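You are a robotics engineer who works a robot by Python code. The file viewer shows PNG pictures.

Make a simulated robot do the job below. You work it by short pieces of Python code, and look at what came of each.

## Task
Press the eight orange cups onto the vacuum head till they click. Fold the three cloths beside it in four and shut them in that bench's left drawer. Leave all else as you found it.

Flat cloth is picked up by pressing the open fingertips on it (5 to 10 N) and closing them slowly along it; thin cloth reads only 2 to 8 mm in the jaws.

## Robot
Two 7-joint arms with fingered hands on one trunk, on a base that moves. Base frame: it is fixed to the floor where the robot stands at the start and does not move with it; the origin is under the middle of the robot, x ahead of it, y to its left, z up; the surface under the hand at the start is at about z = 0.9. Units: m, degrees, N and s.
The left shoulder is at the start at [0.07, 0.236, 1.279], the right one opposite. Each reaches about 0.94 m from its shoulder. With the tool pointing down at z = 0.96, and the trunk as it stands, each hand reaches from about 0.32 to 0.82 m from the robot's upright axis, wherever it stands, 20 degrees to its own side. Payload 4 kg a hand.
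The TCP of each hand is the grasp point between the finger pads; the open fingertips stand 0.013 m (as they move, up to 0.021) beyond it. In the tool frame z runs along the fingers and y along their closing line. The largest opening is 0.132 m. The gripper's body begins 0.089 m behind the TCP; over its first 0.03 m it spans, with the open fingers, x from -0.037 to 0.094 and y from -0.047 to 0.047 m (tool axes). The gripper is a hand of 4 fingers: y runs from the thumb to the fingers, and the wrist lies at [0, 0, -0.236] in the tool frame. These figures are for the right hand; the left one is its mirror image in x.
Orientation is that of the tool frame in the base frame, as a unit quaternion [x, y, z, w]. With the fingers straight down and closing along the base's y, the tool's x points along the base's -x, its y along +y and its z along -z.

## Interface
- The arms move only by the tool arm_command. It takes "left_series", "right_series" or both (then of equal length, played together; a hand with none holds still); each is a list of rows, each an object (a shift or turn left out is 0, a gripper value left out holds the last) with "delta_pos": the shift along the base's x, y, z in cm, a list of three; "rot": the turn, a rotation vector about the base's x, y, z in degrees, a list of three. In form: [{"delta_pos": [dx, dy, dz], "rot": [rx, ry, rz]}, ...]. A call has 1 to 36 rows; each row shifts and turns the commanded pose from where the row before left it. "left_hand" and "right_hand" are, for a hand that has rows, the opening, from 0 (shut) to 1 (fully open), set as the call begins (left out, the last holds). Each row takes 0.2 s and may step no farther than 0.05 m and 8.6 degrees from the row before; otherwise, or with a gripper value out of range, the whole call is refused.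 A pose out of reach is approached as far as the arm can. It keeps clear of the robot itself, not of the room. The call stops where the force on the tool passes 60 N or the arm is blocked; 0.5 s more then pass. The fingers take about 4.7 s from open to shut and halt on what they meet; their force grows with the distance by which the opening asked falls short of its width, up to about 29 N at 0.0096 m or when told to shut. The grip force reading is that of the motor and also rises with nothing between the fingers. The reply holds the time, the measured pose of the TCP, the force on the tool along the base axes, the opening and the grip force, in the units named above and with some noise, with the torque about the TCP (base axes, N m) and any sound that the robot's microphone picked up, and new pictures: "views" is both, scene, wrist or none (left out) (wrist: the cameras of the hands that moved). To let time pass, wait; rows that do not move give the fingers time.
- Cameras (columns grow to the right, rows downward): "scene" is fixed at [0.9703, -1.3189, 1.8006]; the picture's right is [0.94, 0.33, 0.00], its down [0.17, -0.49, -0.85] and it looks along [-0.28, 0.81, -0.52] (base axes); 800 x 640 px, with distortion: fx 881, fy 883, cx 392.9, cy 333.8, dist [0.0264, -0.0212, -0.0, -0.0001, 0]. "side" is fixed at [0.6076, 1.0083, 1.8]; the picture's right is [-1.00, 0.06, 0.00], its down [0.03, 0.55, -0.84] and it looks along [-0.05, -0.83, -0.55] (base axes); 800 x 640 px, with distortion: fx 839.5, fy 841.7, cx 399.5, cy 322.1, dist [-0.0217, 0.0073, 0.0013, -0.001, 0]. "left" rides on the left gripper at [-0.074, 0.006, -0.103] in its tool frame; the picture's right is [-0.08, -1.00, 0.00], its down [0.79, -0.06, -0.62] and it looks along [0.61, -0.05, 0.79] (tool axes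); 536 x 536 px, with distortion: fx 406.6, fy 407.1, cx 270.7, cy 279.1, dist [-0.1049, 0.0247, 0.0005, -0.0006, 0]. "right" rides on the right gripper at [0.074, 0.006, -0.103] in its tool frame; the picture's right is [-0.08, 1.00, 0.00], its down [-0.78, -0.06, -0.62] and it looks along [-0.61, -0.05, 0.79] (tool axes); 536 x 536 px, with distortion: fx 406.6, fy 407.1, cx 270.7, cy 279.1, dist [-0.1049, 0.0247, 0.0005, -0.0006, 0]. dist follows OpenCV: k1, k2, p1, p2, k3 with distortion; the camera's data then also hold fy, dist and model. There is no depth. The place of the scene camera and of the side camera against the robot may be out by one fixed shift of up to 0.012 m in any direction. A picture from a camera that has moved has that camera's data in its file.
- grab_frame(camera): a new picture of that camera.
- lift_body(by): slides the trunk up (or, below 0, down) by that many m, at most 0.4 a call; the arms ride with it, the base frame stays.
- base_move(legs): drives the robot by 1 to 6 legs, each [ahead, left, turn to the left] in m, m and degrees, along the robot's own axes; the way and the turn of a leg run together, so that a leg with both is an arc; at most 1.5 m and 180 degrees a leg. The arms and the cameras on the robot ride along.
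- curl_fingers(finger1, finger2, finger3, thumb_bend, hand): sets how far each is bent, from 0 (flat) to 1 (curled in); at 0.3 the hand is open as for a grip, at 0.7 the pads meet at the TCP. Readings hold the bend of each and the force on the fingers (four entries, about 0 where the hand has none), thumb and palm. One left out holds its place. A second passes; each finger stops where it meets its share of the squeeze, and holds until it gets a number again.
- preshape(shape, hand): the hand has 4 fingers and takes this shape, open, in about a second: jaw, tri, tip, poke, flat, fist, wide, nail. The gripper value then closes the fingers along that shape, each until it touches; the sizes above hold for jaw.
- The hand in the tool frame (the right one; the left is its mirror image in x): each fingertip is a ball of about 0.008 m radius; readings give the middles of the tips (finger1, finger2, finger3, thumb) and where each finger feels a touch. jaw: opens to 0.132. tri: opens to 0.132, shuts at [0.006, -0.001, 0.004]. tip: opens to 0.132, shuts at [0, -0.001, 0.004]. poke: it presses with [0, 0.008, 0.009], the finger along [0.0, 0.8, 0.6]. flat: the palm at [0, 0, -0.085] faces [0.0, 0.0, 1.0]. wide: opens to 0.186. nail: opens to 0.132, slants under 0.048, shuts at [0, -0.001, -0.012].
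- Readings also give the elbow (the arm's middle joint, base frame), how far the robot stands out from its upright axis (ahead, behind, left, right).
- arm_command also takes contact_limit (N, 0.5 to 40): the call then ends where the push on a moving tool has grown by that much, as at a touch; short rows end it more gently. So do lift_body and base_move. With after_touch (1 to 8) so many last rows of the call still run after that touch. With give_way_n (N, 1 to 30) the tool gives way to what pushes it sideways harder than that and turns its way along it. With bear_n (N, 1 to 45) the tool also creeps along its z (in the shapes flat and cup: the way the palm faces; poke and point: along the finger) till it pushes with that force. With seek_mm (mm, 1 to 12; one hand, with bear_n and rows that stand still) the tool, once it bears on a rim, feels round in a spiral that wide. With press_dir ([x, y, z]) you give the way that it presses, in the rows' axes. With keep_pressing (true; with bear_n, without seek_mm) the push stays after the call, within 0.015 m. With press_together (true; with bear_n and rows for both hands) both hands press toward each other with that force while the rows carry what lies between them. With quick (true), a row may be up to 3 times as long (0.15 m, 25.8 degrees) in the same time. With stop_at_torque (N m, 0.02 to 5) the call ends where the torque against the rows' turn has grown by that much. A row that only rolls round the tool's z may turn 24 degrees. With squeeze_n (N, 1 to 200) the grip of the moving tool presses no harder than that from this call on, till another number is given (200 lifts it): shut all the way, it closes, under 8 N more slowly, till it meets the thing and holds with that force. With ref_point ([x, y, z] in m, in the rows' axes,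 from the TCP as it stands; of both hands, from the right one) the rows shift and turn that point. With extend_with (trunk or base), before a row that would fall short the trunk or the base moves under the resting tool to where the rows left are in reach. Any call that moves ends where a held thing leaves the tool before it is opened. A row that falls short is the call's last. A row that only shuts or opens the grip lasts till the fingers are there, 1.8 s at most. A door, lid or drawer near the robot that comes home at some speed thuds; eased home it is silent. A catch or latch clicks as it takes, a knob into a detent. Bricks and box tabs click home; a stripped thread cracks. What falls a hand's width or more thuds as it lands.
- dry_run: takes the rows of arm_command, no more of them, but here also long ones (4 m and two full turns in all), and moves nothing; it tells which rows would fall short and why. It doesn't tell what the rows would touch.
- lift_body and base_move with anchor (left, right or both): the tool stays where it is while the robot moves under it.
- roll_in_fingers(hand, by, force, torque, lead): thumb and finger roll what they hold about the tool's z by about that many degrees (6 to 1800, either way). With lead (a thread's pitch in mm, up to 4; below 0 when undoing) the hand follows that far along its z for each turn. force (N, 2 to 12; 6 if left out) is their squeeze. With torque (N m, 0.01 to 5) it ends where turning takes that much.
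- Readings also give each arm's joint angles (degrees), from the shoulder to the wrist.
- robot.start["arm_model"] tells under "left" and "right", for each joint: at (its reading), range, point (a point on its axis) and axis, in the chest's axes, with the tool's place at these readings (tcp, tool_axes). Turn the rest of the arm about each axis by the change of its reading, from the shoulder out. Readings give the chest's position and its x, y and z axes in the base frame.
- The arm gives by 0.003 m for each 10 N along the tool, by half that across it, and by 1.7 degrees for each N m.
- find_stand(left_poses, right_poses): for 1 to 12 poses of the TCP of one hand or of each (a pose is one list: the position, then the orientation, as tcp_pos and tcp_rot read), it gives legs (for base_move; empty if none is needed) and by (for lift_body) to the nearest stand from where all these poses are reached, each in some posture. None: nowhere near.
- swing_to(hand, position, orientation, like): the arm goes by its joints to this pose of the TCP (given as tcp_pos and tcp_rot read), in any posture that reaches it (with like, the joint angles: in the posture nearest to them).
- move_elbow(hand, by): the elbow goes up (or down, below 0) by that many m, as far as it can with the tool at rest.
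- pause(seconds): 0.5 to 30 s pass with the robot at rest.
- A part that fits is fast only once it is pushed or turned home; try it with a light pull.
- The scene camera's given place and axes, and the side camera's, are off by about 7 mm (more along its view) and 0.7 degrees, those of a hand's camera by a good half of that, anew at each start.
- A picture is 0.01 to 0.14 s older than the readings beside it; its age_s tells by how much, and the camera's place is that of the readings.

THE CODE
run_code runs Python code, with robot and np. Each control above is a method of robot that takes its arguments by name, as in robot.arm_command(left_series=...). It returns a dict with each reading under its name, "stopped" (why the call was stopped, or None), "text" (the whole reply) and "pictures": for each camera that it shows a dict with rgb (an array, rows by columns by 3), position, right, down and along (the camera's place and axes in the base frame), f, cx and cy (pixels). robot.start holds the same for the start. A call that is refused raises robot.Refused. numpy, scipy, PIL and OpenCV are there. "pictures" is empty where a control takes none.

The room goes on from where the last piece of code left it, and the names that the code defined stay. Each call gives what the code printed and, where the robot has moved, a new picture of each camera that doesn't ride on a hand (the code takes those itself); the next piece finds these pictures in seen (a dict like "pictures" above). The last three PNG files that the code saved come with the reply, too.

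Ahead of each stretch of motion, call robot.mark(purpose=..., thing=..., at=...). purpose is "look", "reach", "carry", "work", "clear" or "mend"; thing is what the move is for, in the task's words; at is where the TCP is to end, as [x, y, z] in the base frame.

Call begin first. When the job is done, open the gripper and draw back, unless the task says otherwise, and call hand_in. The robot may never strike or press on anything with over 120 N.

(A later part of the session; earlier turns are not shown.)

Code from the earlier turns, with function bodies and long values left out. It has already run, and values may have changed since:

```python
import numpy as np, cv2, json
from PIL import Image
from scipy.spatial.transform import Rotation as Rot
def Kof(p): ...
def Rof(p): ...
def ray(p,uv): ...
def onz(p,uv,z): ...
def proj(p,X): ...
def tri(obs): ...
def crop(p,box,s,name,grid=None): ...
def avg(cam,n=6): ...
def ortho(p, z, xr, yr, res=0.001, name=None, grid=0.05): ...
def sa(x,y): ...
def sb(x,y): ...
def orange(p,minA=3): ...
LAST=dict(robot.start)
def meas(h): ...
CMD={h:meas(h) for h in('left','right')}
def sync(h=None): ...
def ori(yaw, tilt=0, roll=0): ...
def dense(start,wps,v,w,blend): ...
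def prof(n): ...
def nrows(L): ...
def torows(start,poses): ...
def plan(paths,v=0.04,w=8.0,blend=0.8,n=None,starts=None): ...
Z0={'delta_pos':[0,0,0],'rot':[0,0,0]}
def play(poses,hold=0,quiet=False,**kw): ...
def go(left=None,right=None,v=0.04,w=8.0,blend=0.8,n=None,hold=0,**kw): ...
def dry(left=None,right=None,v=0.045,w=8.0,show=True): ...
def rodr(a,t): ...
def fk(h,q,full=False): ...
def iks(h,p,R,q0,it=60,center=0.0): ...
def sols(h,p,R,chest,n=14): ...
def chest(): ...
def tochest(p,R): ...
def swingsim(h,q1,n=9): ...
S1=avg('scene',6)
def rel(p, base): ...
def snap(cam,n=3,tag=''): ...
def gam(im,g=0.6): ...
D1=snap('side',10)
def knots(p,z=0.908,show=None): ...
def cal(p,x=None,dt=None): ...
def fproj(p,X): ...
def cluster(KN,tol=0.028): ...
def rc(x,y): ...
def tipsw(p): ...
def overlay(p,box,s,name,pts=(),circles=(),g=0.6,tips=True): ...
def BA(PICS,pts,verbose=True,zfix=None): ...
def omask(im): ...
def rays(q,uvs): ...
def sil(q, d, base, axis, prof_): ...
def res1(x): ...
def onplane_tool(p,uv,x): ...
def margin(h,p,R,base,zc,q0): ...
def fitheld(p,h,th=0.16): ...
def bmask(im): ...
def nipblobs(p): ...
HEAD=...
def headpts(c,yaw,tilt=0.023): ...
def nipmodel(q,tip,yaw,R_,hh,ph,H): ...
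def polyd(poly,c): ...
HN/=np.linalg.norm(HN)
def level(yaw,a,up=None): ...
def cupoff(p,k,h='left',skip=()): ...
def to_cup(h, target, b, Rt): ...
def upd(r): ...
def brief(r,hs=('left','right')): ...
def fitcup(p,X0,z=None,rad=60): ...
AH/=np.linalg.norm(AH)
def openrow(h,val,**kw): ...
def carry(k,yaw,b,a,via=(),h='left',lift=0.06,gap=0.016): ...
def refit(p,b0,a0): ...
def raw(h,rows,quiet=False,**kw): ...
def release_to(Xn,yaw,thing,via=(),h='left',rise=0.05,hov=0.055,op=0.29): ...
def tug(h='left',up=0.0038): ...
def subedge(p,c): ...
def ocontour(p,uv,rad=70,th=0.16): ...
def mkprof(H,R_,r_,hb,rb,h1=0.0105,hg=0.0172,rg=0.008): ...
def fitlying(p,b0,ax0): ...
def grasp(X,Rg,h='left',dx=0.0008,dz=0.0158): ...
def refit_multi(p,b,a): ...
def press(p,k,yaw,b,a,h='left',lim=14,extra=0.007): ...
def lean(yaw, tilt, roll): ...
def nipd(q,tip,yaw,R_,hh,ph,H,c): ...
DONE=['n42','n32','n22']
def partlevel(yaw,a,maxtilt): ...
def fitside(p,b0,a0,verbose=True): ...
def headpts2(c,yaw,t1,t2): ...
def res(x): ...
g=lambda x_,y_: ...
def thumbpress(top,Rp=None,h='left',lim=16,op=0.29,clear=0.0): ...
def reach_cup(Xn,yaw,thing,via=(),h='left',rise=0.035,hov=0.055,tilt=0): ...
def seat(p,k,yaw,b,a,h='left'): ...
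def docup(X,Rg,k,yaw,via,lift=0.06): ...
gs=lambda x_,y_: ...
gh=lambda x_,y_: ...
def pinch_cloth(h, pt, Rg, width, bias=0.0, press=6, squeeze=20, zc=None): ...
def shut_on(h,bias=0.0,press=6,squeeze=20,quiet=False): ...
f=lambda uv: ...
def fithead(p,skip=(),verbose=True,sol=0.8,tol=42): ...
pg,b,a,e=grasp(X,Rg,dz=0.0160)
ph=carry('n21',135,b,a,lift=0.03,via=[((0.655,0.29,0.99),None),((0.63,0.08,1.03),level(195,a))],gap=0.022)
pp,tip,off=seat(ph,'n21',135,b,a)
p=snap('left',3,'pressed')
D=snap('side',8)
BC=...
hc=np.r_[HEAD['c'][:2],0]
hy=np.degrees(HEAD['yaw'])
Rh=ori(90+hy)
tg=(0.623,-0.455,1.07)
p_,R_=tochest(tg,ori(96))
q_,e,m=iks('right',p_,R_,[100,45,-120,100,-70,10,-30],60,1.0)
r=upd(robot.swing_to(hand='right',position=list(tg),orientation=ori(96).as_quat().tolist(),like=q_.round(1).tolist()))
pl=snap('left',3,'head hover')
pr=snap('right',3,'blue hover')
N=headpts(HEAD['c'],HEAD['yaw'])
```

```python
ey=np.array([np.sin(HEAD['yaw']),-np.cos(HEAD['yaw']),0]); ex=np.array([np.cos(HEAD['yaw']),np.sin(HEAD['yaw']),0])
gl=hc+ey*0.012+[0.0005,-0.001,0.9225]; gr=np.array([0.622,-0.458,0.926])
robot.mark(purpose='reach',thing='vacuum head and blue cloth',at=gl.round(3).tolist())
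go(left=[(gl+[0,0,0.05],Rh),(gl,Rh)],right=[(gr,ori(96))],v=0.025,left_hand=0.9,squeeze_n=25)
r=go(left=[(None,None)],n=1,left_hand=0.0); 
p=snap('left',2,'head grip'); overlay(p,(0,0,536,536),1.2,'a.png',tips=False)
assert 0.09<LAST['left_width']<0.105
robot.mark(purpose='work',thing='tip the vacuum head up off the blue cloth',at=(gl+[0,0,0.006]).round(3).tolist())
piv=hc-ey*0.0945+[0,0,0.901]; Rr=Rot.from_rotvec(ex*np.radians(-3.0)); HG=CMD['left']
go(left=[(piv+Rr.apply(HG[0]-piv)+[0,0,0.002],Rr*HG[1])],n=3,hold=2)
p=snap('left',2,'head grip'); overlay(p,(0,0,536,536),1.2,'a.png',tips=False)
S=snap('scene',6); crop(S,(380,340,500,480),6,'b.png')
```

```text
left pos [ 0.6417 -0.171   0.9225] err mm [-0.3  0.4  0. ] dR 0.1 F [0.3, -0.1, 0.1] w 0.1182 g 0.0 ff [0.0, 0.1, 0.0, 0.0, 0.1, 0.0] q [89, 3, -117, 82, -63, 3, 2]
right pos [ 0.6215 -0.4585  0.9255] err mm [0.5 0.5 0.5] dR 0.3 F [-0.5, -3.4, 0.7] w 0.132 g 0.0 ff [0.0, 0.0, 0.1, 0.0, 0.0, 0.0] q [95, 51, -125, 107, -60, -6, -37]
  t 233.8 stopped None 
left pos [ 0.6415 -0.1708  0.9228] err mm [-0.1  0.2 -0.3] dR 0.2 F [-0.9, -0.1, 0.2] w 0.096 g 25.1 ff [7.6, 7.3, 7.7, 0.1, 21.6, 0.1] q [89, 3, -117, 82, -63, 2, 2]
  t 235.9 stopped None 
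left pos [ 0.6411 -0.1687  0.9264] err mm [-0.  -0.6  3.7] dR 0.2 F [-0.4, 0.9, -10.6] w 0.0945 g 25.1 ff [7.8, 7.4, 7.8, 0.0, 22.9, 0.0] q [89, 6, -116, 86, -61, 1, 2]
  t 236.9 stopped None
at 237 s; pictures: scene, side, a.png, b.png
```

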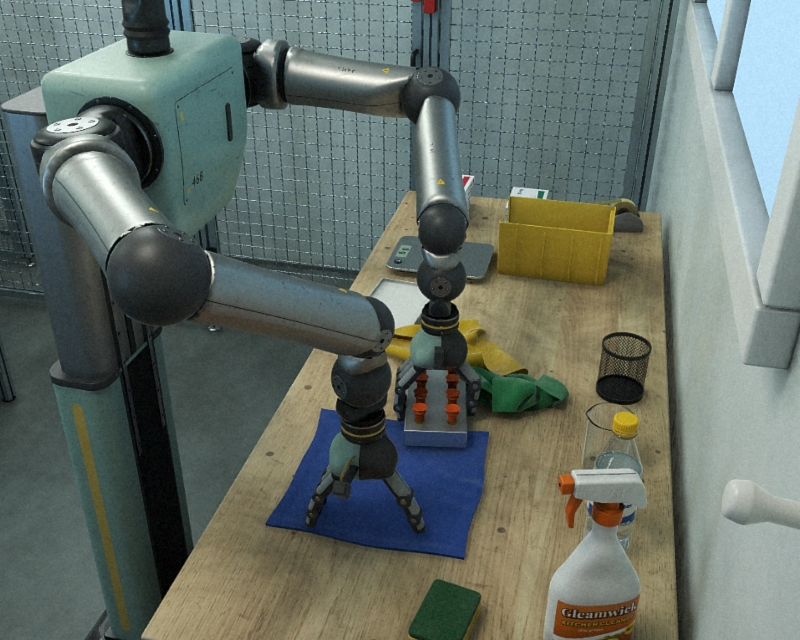

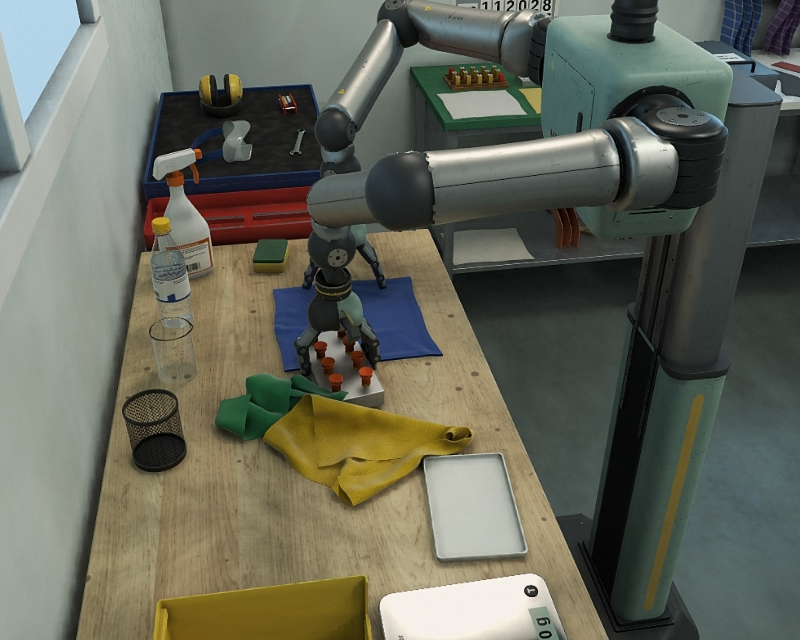

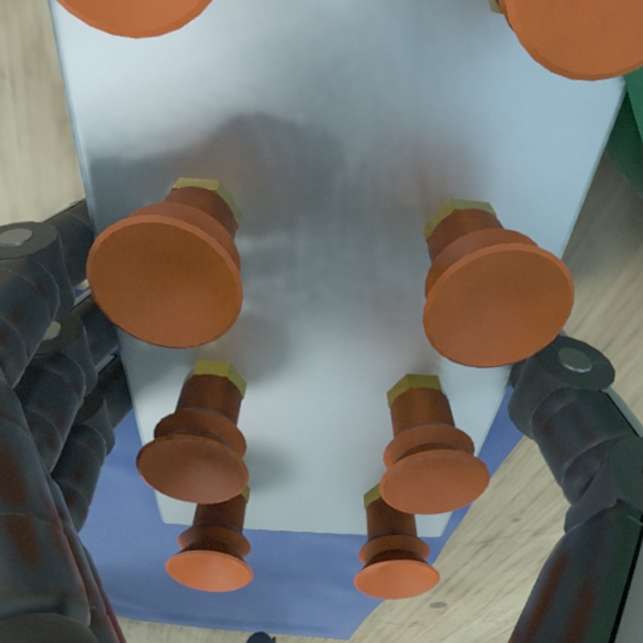

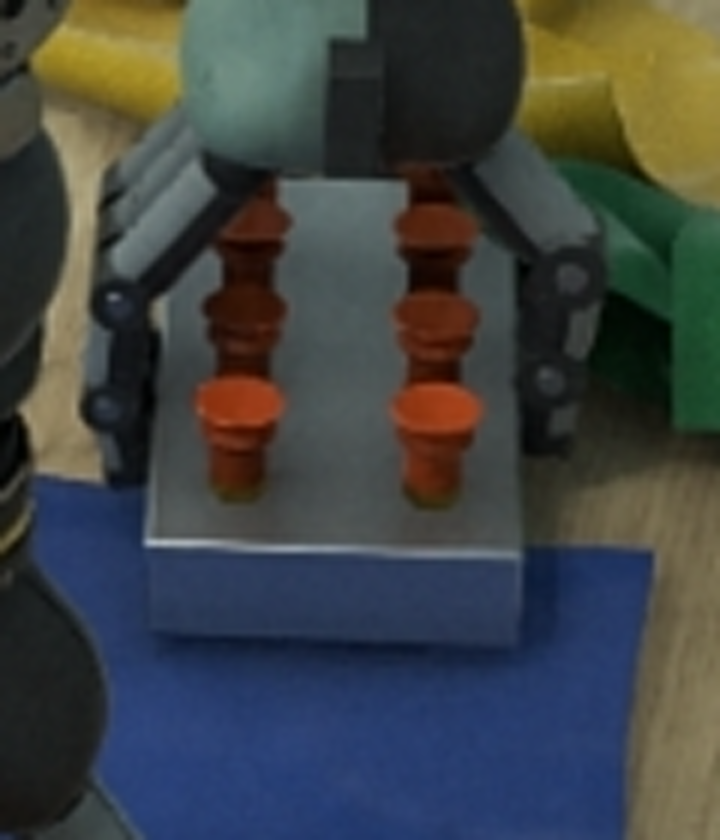

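```python
robot.mark(purpose='work',thing='slide the blue cloth out from under the vacuum head',at=[0.577,-0.573,0.914])
r=raw('right',[{'delta_pos':[0,0,-0.3]}]*7,contact_limit=4)
d=np.array([-0.045,-0.115,0]); s_=np.diff(np.r_[0,prof(12)])
r=raw('right',[Z0,Z0]+[{'delta_pos':list(d*k*100)} for k in s_],bear_n=7)
brief(r,['left'])
```

```text
right pos [ 0.6227 -0.4577  0.9167] err mm [0. 0. 0.] dR 0.0 F [0.5, 0.3, 2.2] w 0.132 g 0.1 ff [0.0, 0.1, 0.1, 0.0, 0.1, 0.0] q [94, 51, -124, 107, -60, -6, -38]
  t 238.4 stopped stopped in row 5 (right hand): the force on the tool changed by as much as was asked; the commanded pose now lies on the row's line, as far along as the tool got stopped in row 5 (right hand): the force on the tool changed by as much as was asked; the commanded pose now lies on the row's line, as far along as the tool got
right pos [ 0.5774 -0.5717  0.9155] err mm [0. 0. 0.] dR 0.0 F [1.1, 1.8, 6.6] w 0.1317 g 0.1 ff [0.0, 0.0, 0.1, 0.0, 0.1, 0.0] q [96, 70, -126, 110, -60, -8, -54]
  t 241.6 stopped None 
left pos [ 0.6411 -0.1693  0.9232] err mm [-0.  -0.   6.9] dR 0.2 F [0.3, -0.1, -10.4] w 0.0942 g 25.0 ff [7.6, 7.3, 7.8, 0.0, 23.1, 0.1] q [89, 6, -115, 85, -62, 1, 2]
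  t 241.6 stopped None
at 242 s; pictures: scene, side
```

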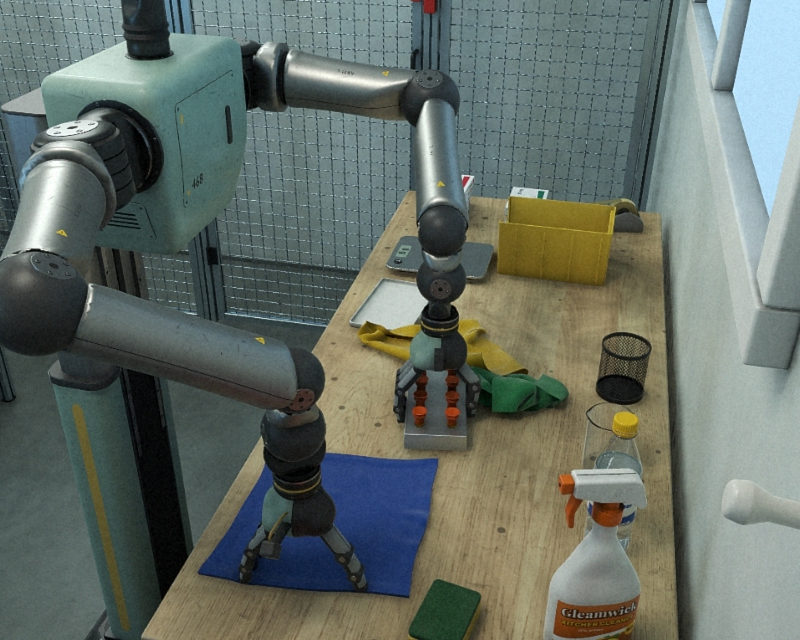

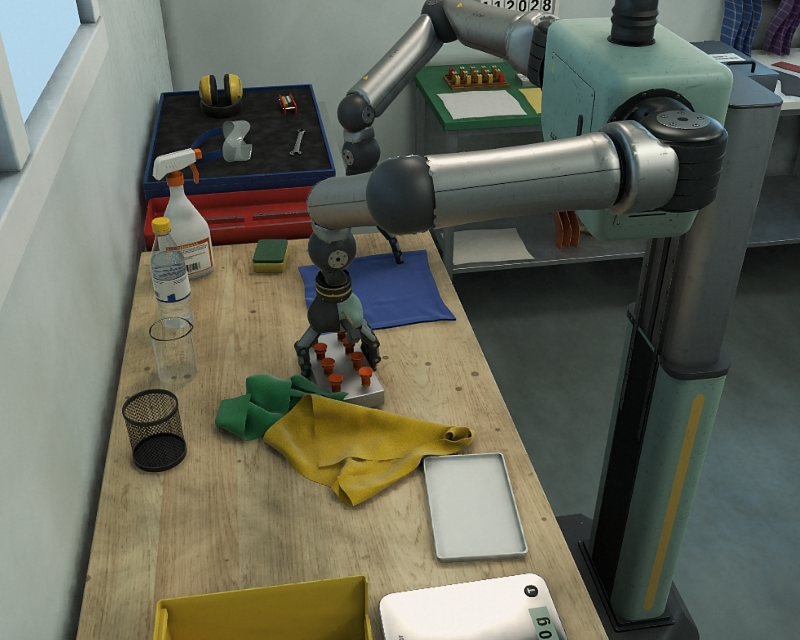

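```python
robot.mark(purpose='carry',thing='vacuum head back down on the bench',at=HG[0].round(3).tolist())
Rr=Rot.from_rotvec(ex*np.radians(1.0))
go(left=[(HG[0]+[0,0,0.001],Rr*HG[1])],n=3,hold=3)
if LAST['left_ft_force'][2]<-2.5: r=raw('left',[{'delta_pos':[0,0,-0.1]}]*6,contact_limit=float(-LAST['left_ft_force'][2]))
robot.mark(purpose='clear',thing='vacuum head',at=[0.64,-0.17,1.02])
openrow('left',0.88); sync()
go(left=[(CMD['left'][0]+[0,0,0.1],None)],right=[(CMD['right'][0]+[0,0,0.09],None)],v=0.03); sync()
S=snap('scene',6); D=snap('side',6)
def colmask(im,col):
    hsv=cv2.cvtColor(cv2.GaussianBlur(im,(3,3),0),cv2.COLOR_RGB2HSV).astype(int); h_,s_,v_=hsv[...,0],hsv[...,1],hsv[...,2]
    if col=='blue': return (h_>100)&(h_<125)&(s_>110)&(v_>35)
    if col=='green': return (h_>60)&(h_<90)&(s_>90)&(v_>25)
    if col=='yellow': return (h_>19)&(h_<34)&(s_>150)&(v_>40)
def top2(name,xr,yr,res=0.0008,z=0.903,ps=None):
    ps=ps or [S,D]
    Image.fromarray(np.hstack([ortho(dict(cal(p_),rgb=gam(p_['rgb'],0.8)),z,xr,yr,res,None,0.05) for p_ in ps])).save(name)
top2('a.png',(0.35,0.85),(-0.7,-0.2))
```

```text
left pos [ 0.6415 -0.1696  0.921 ] err mm [-0.1 -1.   2.5] dR 0.2 F [-1.9, 2.7, 2.7] w 0.0942 g 24.6 ff [8.3, 7.6, 8.1, 0.0, 22.4, 0.0] q [89, 2, -116, 81, -65, 3, 2]
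  t 242.9 stopped None 
left pos [ 0.6416 -0.1702  1.0191] err mm [-0.3  0.4  2.1] dR 0.4 F [0.2, 0.0, -0.2] w 0.1158 g 0.0 ff [0.1, 0.0, 0.0, 0.0, 0.0, 0.0] q [101, 4, -113, 89, -69, 11, 7]
right pos [ 0.5771 -0.5735  1.0033] err mm [0.  1.6 2.5] dR 0.6 F [0.2, 0.1, 0.2] w 0.132 g 0.1 ff [0.0, 0.1, 0.1, 0.0, 0.1, 0.1] q [105, 75, -120, 117, -75, -4, -51]
  t 246.8 stopped None
at 247 s; pictures: scene, side, a.png
```

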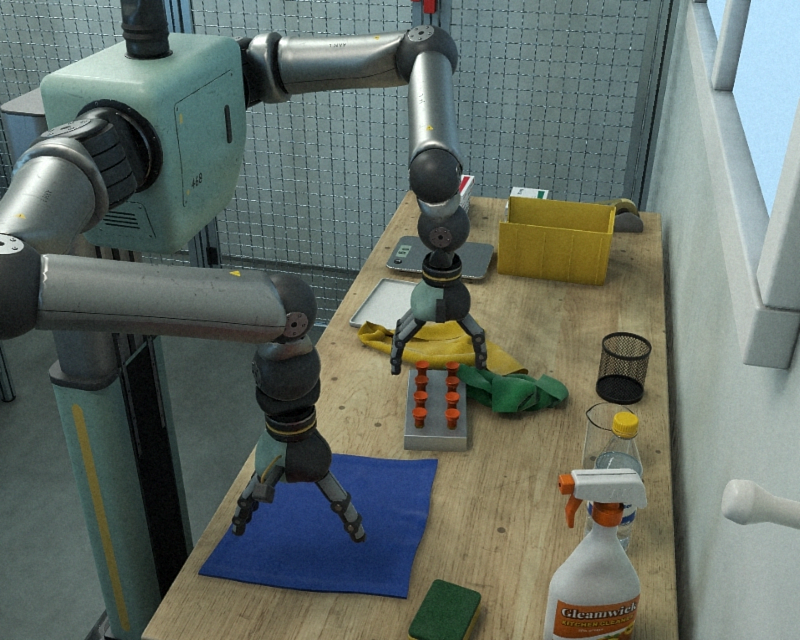

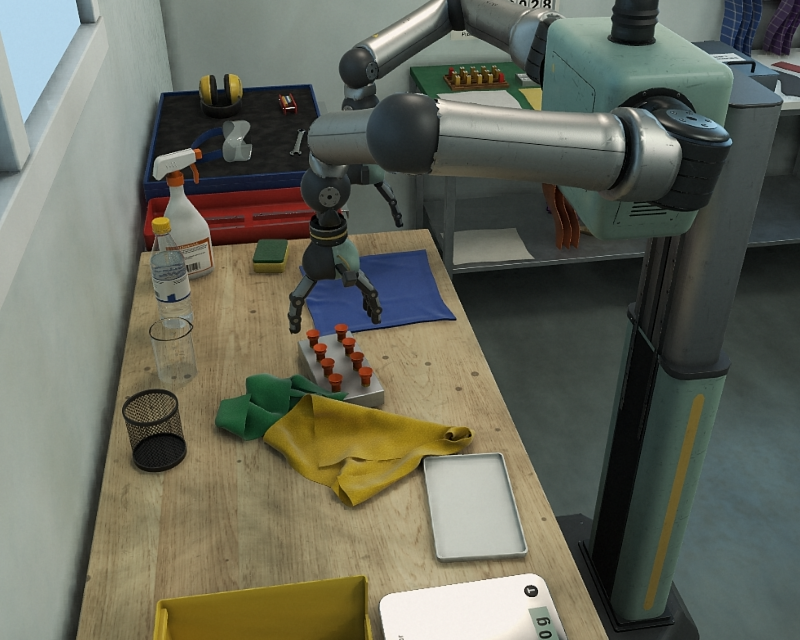

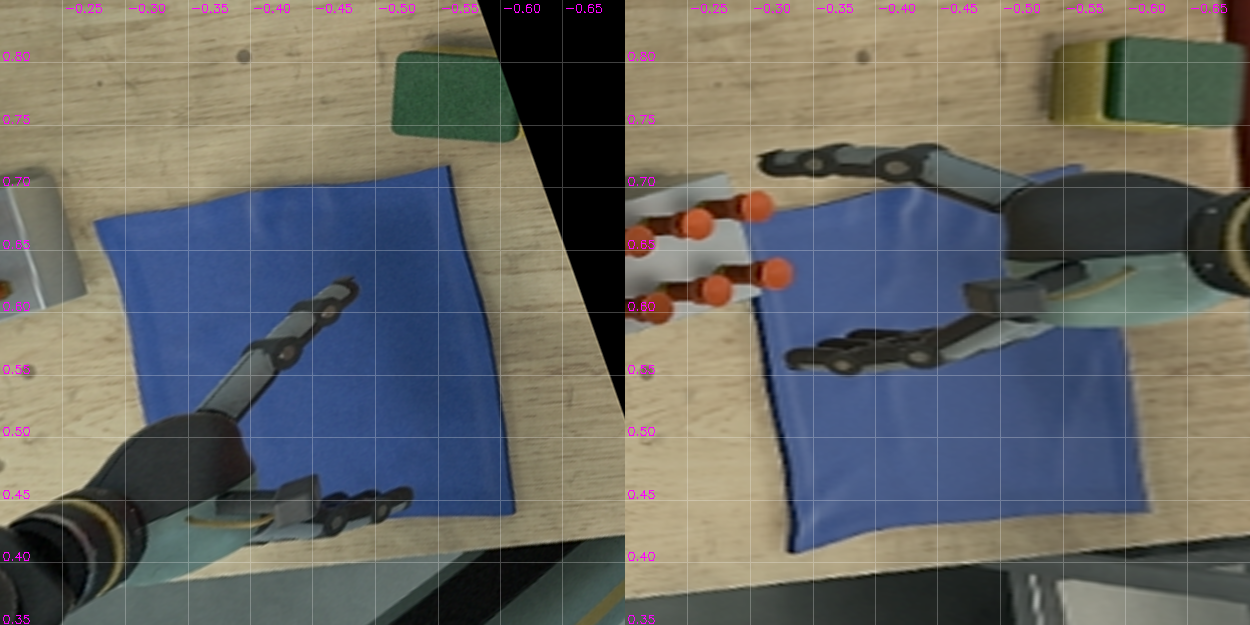

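```python
def unit(v): v=np.array(v,float); return v/np.linalg.norm(v)
def yaw_of(fdir): return np.degrees(np.arctan2(-fdir[0],fdir[1]))%360   # yaw that points the finger side along fdir
def fold_plan(c0,c1,side,w=0.028,e=0.009,inset=0.034,bias=0.85,peak=0.105,endroll=-25,short=0.0):
    # c0: corner that is picked, c1: corner it goes to, side: unit vector from that side edge into the cloth
    d=unit(np.r_[(c1-c0)[:2],0]); yaw=yaw_of(d)
    t0=np.r_[c0[:2],0]+side*inset+d*(e+0.009+w/2); g0=t0+d*bias*w/2
    m=e+w+0.016-0.008     # cloth between the edge and the pinch
    g1=np.r_[c1[:2],0]+side*inset-d*(m+short)
    L=np.linalg.norm(g1-g0); path=[]
    for s_,hh,rr in[(0.06,0.30,0),(0.2,0.68,0.05),(0.38,0.95,0.2),(0.55,1.0,0.4),(0.72,0.82,0.65),(0.88,0.48,0.9),(1.0,0.14,1)]:
        path.append((g0+(g1-g0)*s_+[0,0,0.915+peak*hh],lean(yaw,0,endroll*rr)))
    return t0,yaw,path,d
BC=dict(nl=np.array([0.407,-0.329]),fl=np.array([0.673,-0.275]),fr=np.array([0.717,-0.560]),nr=np.array([0.438,-0.612]))
sd=unit(np.r_[BC['fr']+BC['nr']-BC['fl']-BC['nl'],0])
FL=fold_plan(BC['fl'],BC['nl'],sd); FR=fold_plan(BC['fr'],BC['nr'],-sd)
def drybase(b_,left=None,right=None,dz=0,v=0.045):
    ch_=LAST['robot x, y, heading'][2]; Rz=Rot.from_euler('z',ch_-b_[2],degrees=True)
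    cv=lambda P:None if P is None else [(None if p is None else rel(p,b_)-[0,0,dz],None if R is None else Rz*R) for p,R in P]
    r=dry(left=cv(left),right=cv(right),show=False,v=v)
    return ' || '.join(l[:170] for l in r['text'].split('\n') if 'fingertips' not in l)
mk=lambda F_:[(F_[0]+[0,0,0.99],ori(F_[1])),(F_[0]+[0,0,0.915],None)]+F_[2]
for b_ in[(0.02,-0.5,8),(0.04,-0.5,8),(0.06,-0.5,8),(0.08,-0.5,8),(0.06,-0.47,8)]: print(b_,drybase(b_,mk(FL),mk(FR)))
print(FL[0],FL[1],FR[0],FR[1],FL[2][-1][0],FR[2][-1][0])
```

```text
(0.02, -0.5, 8) every row is in reach
(0.04, -0.5, 8) every row is in reach
(0.06, -0.5, 8) every row is in reach
(0.08, -0.5, 8) every row is in reach
(0.06, -0.47, 8) every row is in reach
[ 0.64609049 -0.3150738   0.        ] 101.47552675142305 [ 0.68109092 -0.53215577  0.        ] 100.55764688097814 [ 0.45555124 -0.3537547   0.9297    ] [ 0.47778739 -0.57004747  0.9297    ]
at 247 s; pictures: scene, side
```

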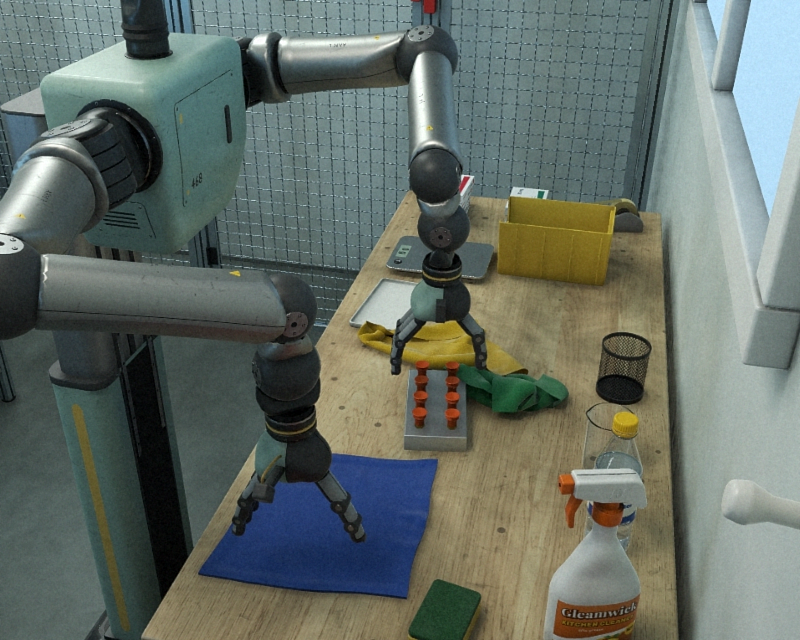

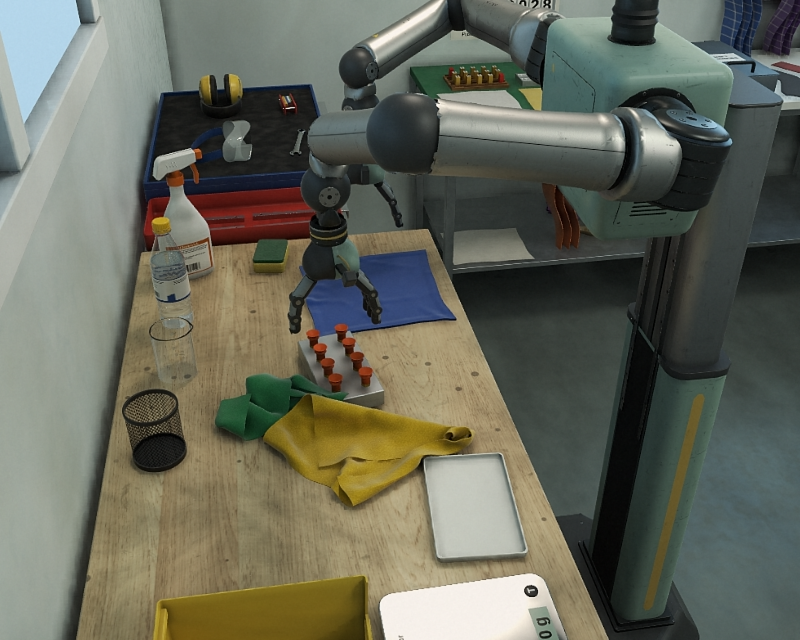

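```python
def base_to(x,y,h,**kw):
    cx,cy,ch_=LAST['robot x, y, heading']; v=Rot.from_euler('z',-(ch_+h)/2,degrees=True).apply([x-cx,y-cy,0])
    r=upd(robot.base_move(legs=[[round(float(v[0]),4),round(float(v[1]),4),round(float(h-ch_),2)]],**kw)); sync(); print('base',LAST['robot x, y, heading'],r['stopped']); return r
robot.mark(purpose='reach',thing='far corners of the blue cloth',at=[0.646,-0.315,0.915])
base_to(0.06,-0.5,8)
pl_=[(FL[0]+[0,-0.01,1.0],ori(FL[1])),(FL[0]+[0,0,0.955],None)]; pr_=[(FR[0]+[0,0,1.0],ori(FR[1])),(FR[0]+[0,0,0.955],None)]
go(left=pl_,right=pr_,n=17,left_hand=0.21,right_hand=0.21,hold=2,squeeze_n=20)
pl=snap('left',3,'fold hover'); pr=snap('right',3,'fold hover')
def landing(h,z=0.903):
    P_,R_=meas(h); T=P_+R_.apply(np.array(LAST[h+'_fingertips'])); T[:,2]=z; return list(T)
Image.fromarray(np.hstack([overlay(pl,(0,0,536,536),1.2,None,pts=landing('left')+[np.r_[BC['fl'],0.903]],tips=False),overlay(pr,(0,0,536,536),1.2,None,pts=landing('right')+[np.r_[BC['fr'],0.903]],tips=False)])).save('a.png')
```

```text
base [0.0654, -0.5025, 8.6] None
left pos [ 0.6451 -0.317   0.9553] err mm [ 1.   1.9 -0.3] dR 0.2 F [0.4, 0.2, 0.0] w 0.0279 g 0.0 ff [0.1, 0.0, 0.0, 0.0, 0.1, 0.0] q [96, 12, -123, 74, -60, 14, -23]
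right pos [ 0.681  -0.5345  0.9544] err mm [0.1 2.3 0.6] dR 0.2 F [0.0, 0.2, 0.3] w 0.0288 g 0.1 ff [0.1, 0.0, 0.0, 0.1, 0.0, 0.0] q [91, 17, -114, 73, -68, 8, -35]
  t 253.7 stopped None
at 254 s; pictures: scene, side, a.png
```

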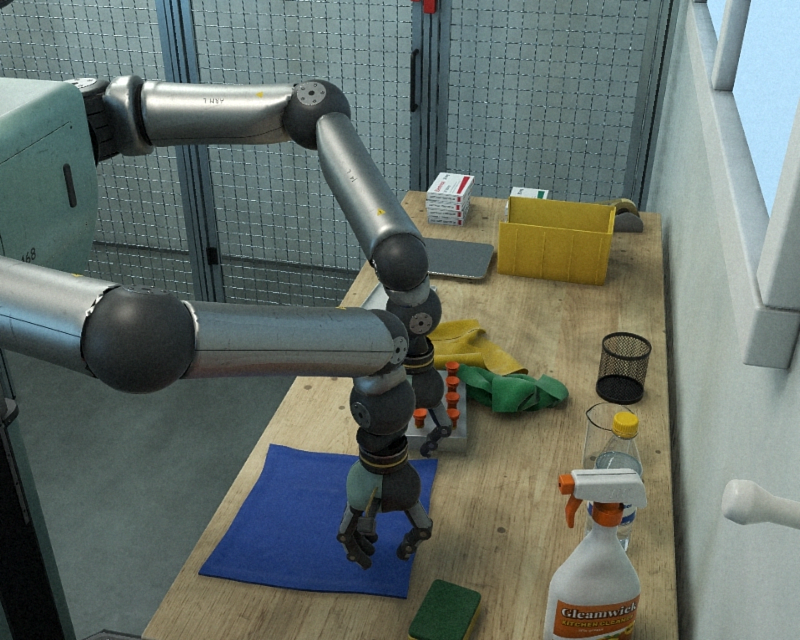

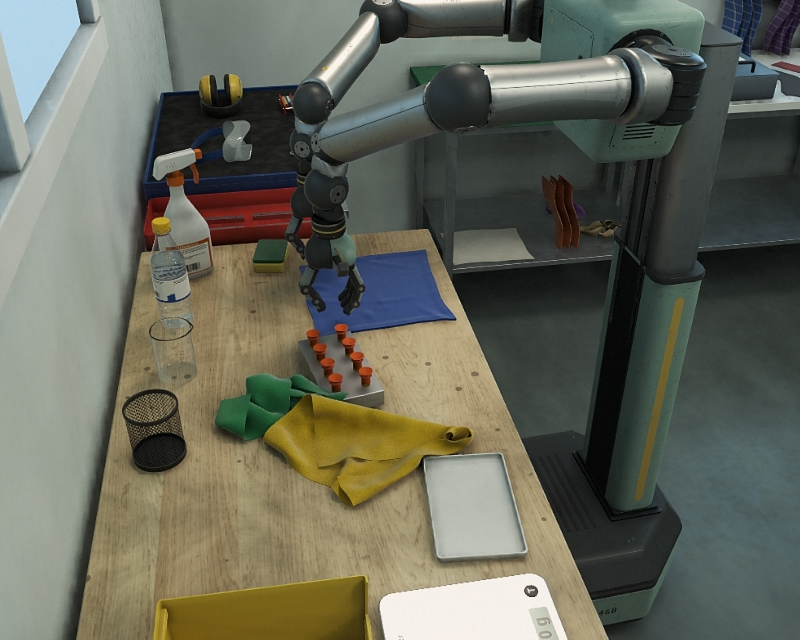

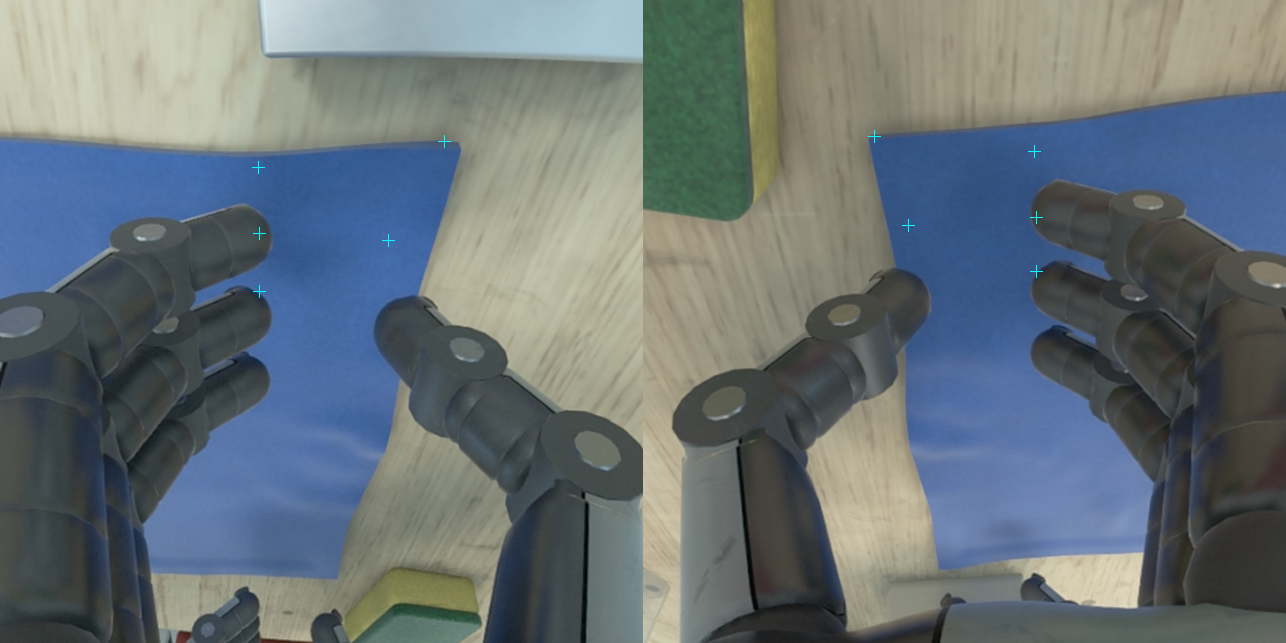

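```python
def raw2(rows,quiet=False,**kw):
    r=upd(robot.arm_command(**{h+'_series':v for h,v in rows.items()},**kw))
    for h in rows: sync(h)
    if not quiet: brief(r,list(rows))
    return r
def press_shut(hs,bias=0.85,press=6,squeeze=20):
    r=raw2({h:[Z0]*4 for h in hs},bear_n=press)
    w=max(LAST[h+'_width'] for h in hs); n=int(np.ceil(w/0.028/0.2)); rows={}
    for h in hs:
        step=CMD[h][1].apply([0,1,0])*[1,1,0]; step=unit(step)*bias*LAST[h+'_width']/2/n*100
        rows[h]=[{'delta_pos':list(step)}]*n+[Z0]*3
    return raw2(rows,bear_n=press,squeeze_n=squeeze,**{h+'_hand':0.0 for h in hs})
OL=np.array([0.005,0.0,0]); OR=np.array([-0.003,0.001,0])
robot.mark(purpose='work',thing='pinch the far corners of the blue cloth',at=[0.639,-0.317,0.915])
go(left=[(FL[0]+OL+[0,0,0.93],None),(FL[0]+OL+[0,0,0.92],None)],right=[(FR[0]+OR+[0,0,0.93],None),(FR[0]+OR+[0,0,0.92],None)],v=0.014,quiet=True)
press_shut(['left','right'])
pl=snap('left',2,'fold shut'); pr=snap('right',2,'fold shut')
Image.fromarray(np.hstack([overlay(pl,(0,0,536,536),1.2,None,tips=False),overlay(pr,(0,0,536,536),1.2,None,tips=False)])).save('a.png')
```

```text
left pos [ 0.6506 -0.3173  0.9169] err mm [0. 0. 0.] dR 0.0 F [-0.2, -0.4, 5.3] w 0.0285 g 0.1 ff [0.0, 0.0, 0.0, 0.1, 0.0, 0.1] q [92, 9, -126, 68, -57, 14, -24]
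right pos [ 0.6782 -0.5338  0.9186] err mm [0. 0. 0.] dR 0.0 F [-0.6, -0.3, 6.4] w 0.0267 g 0.1 ff [0.0, 0.0, 0.0, 0.1, 0.0, 0.0] q [88, 16, -115, 70, -65, 6, -36]
  t 256.2 stopped None 
left pos [ 0.639  -0.3206  0.9169] err mm [0. 0. 0.] dR 0.0 F [1.0, -1.0, 5.5] w 0.0 g 20.6 ff [0.1, 0.1, 0.0, 0.0, 0.0, 0.1] q [93, 10, -126, 72, -57, 12, -22]
right pos [ 0.6666 -0.5344  0.9186] err mm [0. 0. 0.] dR 0.0 F [0.2, 0.7, 4.6] w 0.0 g 19.8 ff [0.0, 0.1, 0.0, 0.0, 0.0, 0.1] q [88, 17, -114, 74, -65, 4, -34]
  t 258.5 stopped None
at 259 s; pictures: scene, side, a.png
```

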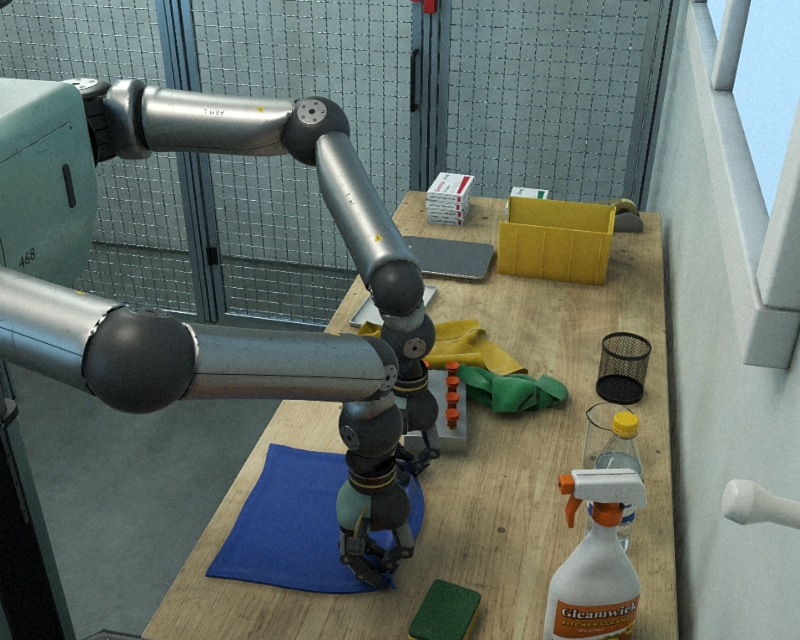

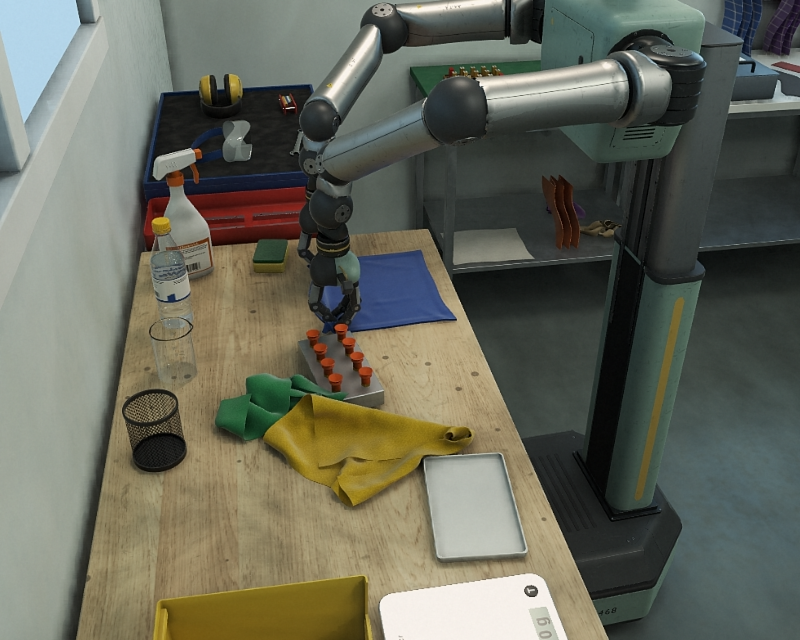

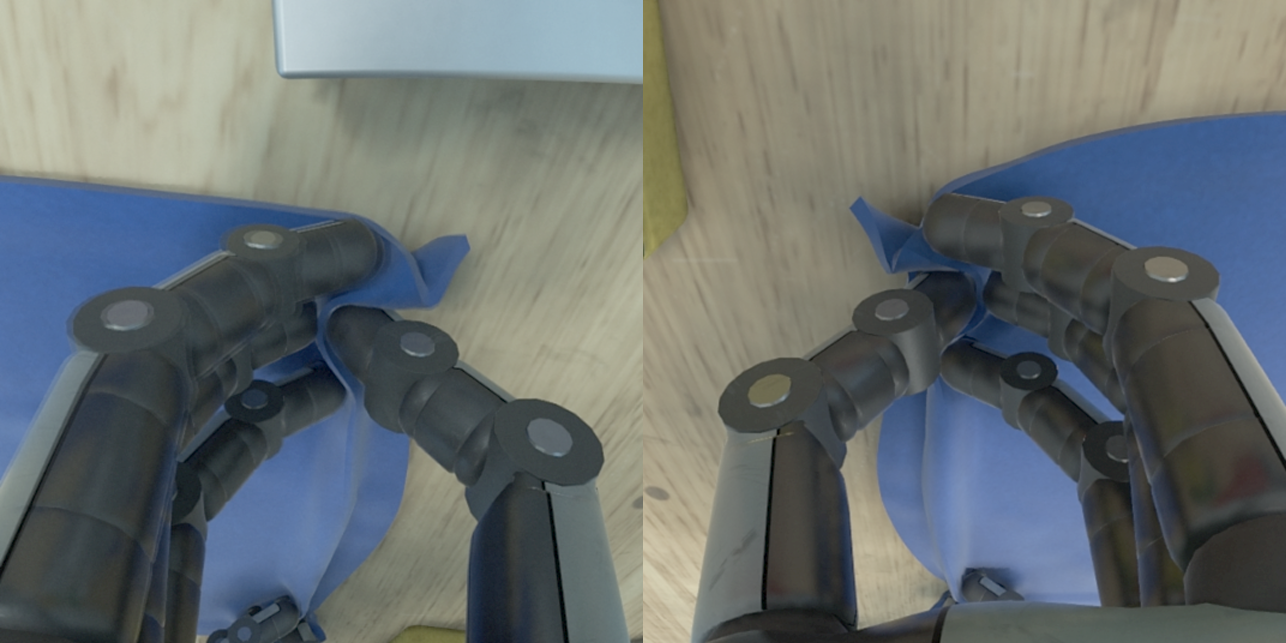

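```python
S=snap('scene',4); nr=onz(cal(S),(206,575),0.903); print(nr,onz(cal(S),(270.5,445),0.903))
dR=nr[:2]-BC['nr']
def offs(path,o0,o1): 
    n=len(path); return [(p+o0+(o1-o0)*(i+1)/n,R) for i,(p,R) in enumerate(path)]
robot.mark(purpose='work',thing='fold the blue cloth in half',at=FL[2][-1][0].round(3).tolist())
go(left=offs(FL[2],OL+[0,-0.002,0.002],OL+[0,0,0.002]),right=offs(FR[2],OR+[0,0,0.003],OR+[dR[0],0,0.003]),v=0.02,w=5,hold=1)
pl=snap('left',2,'fold end'); pr=snap('right',2,'fold end')
Image.fromarray(np.hstack([overlay(pl,(0,0,536,536),1.2,None,tips=False),overlay(pr,(0,0,536,536),1.2,None,tips=False)])).save('a.png')
S=snap('scene',4); D=snap('side',4); crop(gam(D['rgb'],0.7),(320,220,500,350),6,'b.png',20)
```

```text
[ 0.45144176 -0.6102192   0.903     ] [ 0.40891242 -0.33102303  0.903     ]
left pos [ 0.46   -0.3539  0.9301] err mm [0.6 0.1 1.6] dR 0.4 F [1.1, -3.6, 0.2] w 0.0 g 20.1 ff [0.0, 0.0, 0.1, 0.0, 0.1, 0.0] q [93, 11, -129, 125, -67, -42, 26]
right pos [ 0.4877 -0.5696  0.9307] err mm [0.5 0.6 2. ] dR 0.4 F [0.1, 5.2, 0.3] w 0.0 g 20.1 ff [0.0, 0.1, 0.0, 0.1, 0.1, 0.1] q [85, 28, -121, 130, -69, -49, 7]
  t 262.6 stopped None
at 263 s; pictures: scene, side, a.png, b.png
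```

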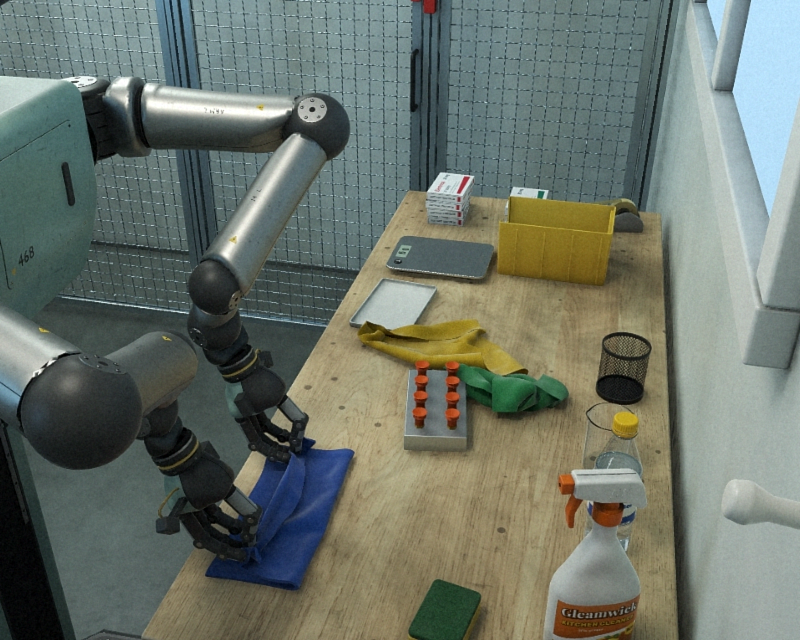

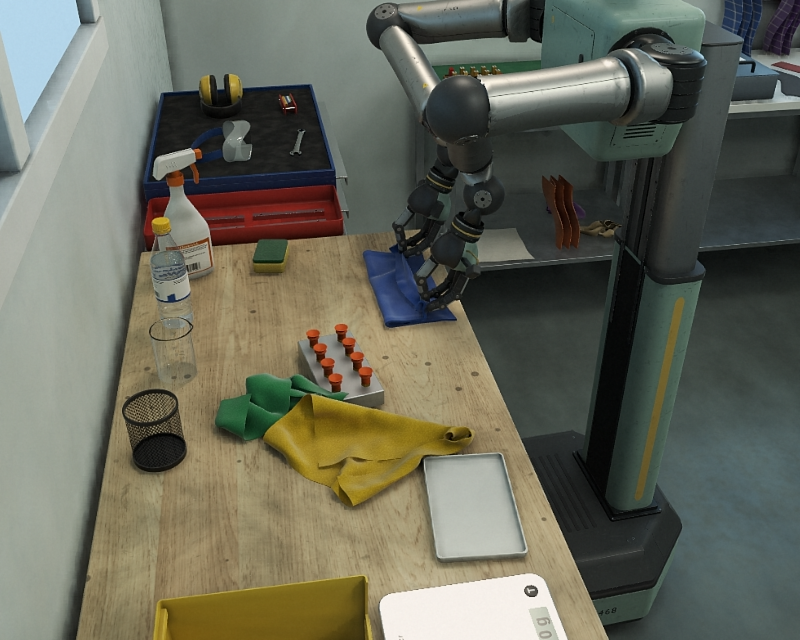

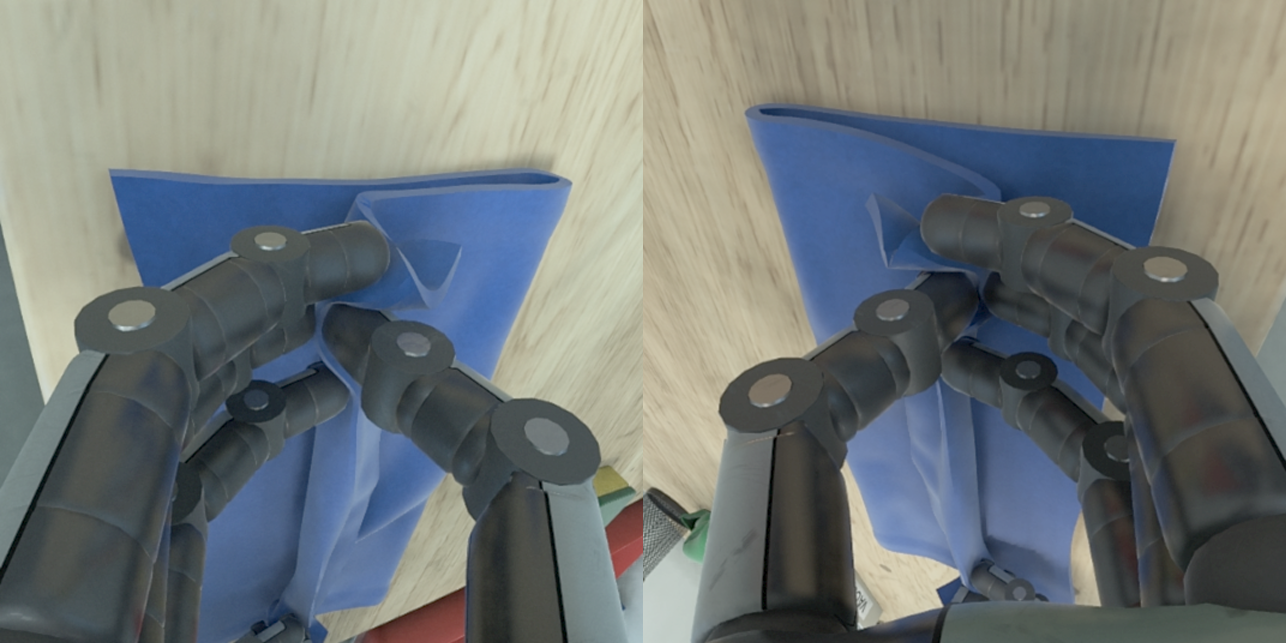

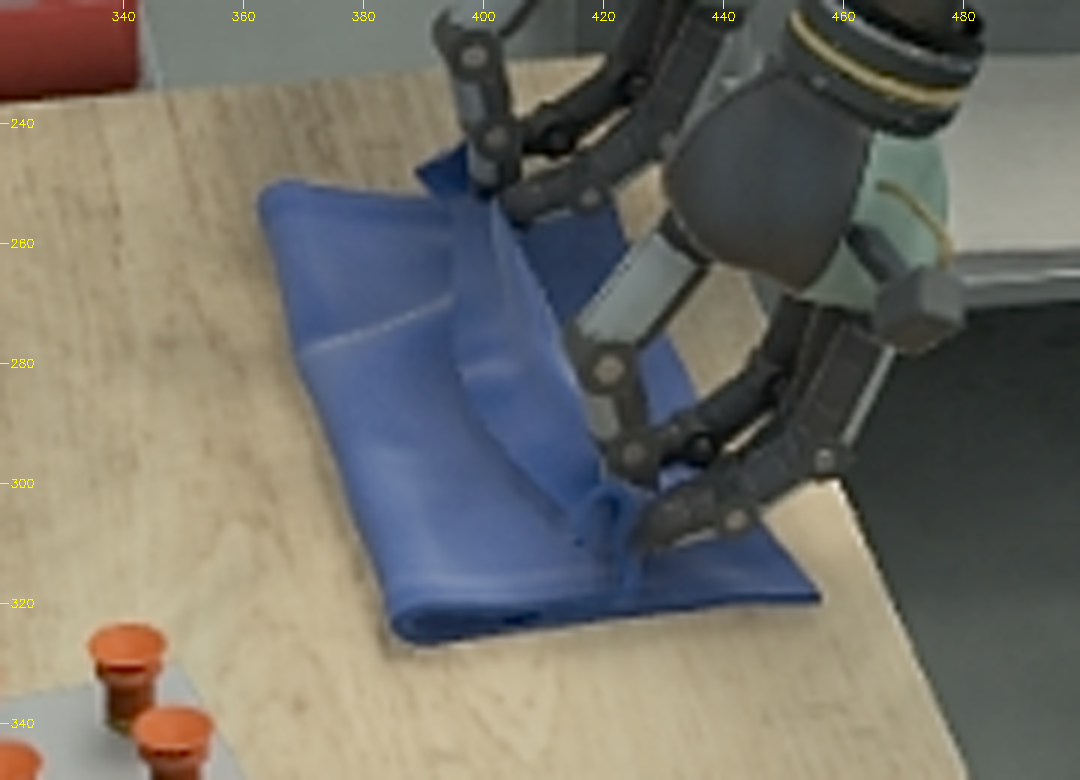

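```python
dl,dr=FL[3],FR[3]; Pl,Pr=CMD['left'][0],CMD['right'][0]
go(left=[(Pl+dl*0.012+sd*0.002+[0,0,0.001],lean(FL[1],0,-36))],right=[(Pr+dr*0.012-sd*0.002+[0,0,0.001],lean(FR[1],0,-36))],w=5,quiet=True)
robot.mark(purpose='clear',thing='blue cloth',at=(Pl+dl*0.06+[0,0,0.06]).round(3).tolist())
r=upd(robot.arm_command(left_series=[Z0],right_series=[Z0],left_hand=0.2,right_hand=0.2))
pl=snap('left',2,'opened'); pr=snap('right',2,'opened')
Pl,Pr=CMD['left'][0],CMD['right'][0]
pa=[(Pl+dl*0.025+[0,0,0.008],None),(Pl+dl*0.05+[0,0,0.035],lean(FL[1],0,-30))]; pb=[(Pr+dr*0.025+[0,0,0.008],None),(Pr+dr*0.05+[0,0,0.035],lean(FR[1],0,-30))]
r=dry(left=pa,right=pb,show=False,v=0.015); print(r['text'][:300])
go(left=pa,right=pb,v=0.012,w=5,hold=1)
pl2=snap('left',2,'left fold'); pr2=snap('right',2,'left fold')
Image.fromarray(np.vstack([np.hstack([overlay(a_,(0,60,536,460),1.1,None,tips=False) for a_ in pp_]) for pp_ in((pl,pr),(pl2,pr2))])).save('a.png')
S=snap('scene',4); D=snap('side',4); crop(gam(D['rgb'],0.7),(320,220,500,350),6,'b.png',20)
```

```text
right hand would fall short: row 2, 3 (row 2: the arm would meet the other arm; short by 0.01 m and 0.0 degrees; another posture of the arm reaches the last pose; with extend_with the robot looks for a place from which the rows are in reach)
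left fingertips at the last pose, as now bent (base frame)
left pos [ 0.429  -0.3618  0.937 ] err mm [-28.9  -6.3  30.7] dR 5.8 F [0.5, 1.1, 0.0] w 0.0279 g 0.1 ff [0.0, 0.1, 0.0, 0.1, 0.0, 0.1] q [94, -13, -140, 130, -82, -49, 66]
right pos [ 0.4649 -0.5724  0.9355] err mm [-37.9  -6.   33.2] dR 6.2 F [1.4, 1.2, 0.3] w 0.0255 g 0.1 ff [0.0, 0.1, 0.1, 0.0, 0.0, 0.0] q [89, 2, -139, 134, -85, -61, 55]
  t 266.8 stopped None right hand out of reach, approached as far as the arm can: row 3 (row 3: the arm would meet the other arm; short by 0.008 m and 0.0 degrees)
at 267 s; pictures: scene, side, a.png, b.png
```

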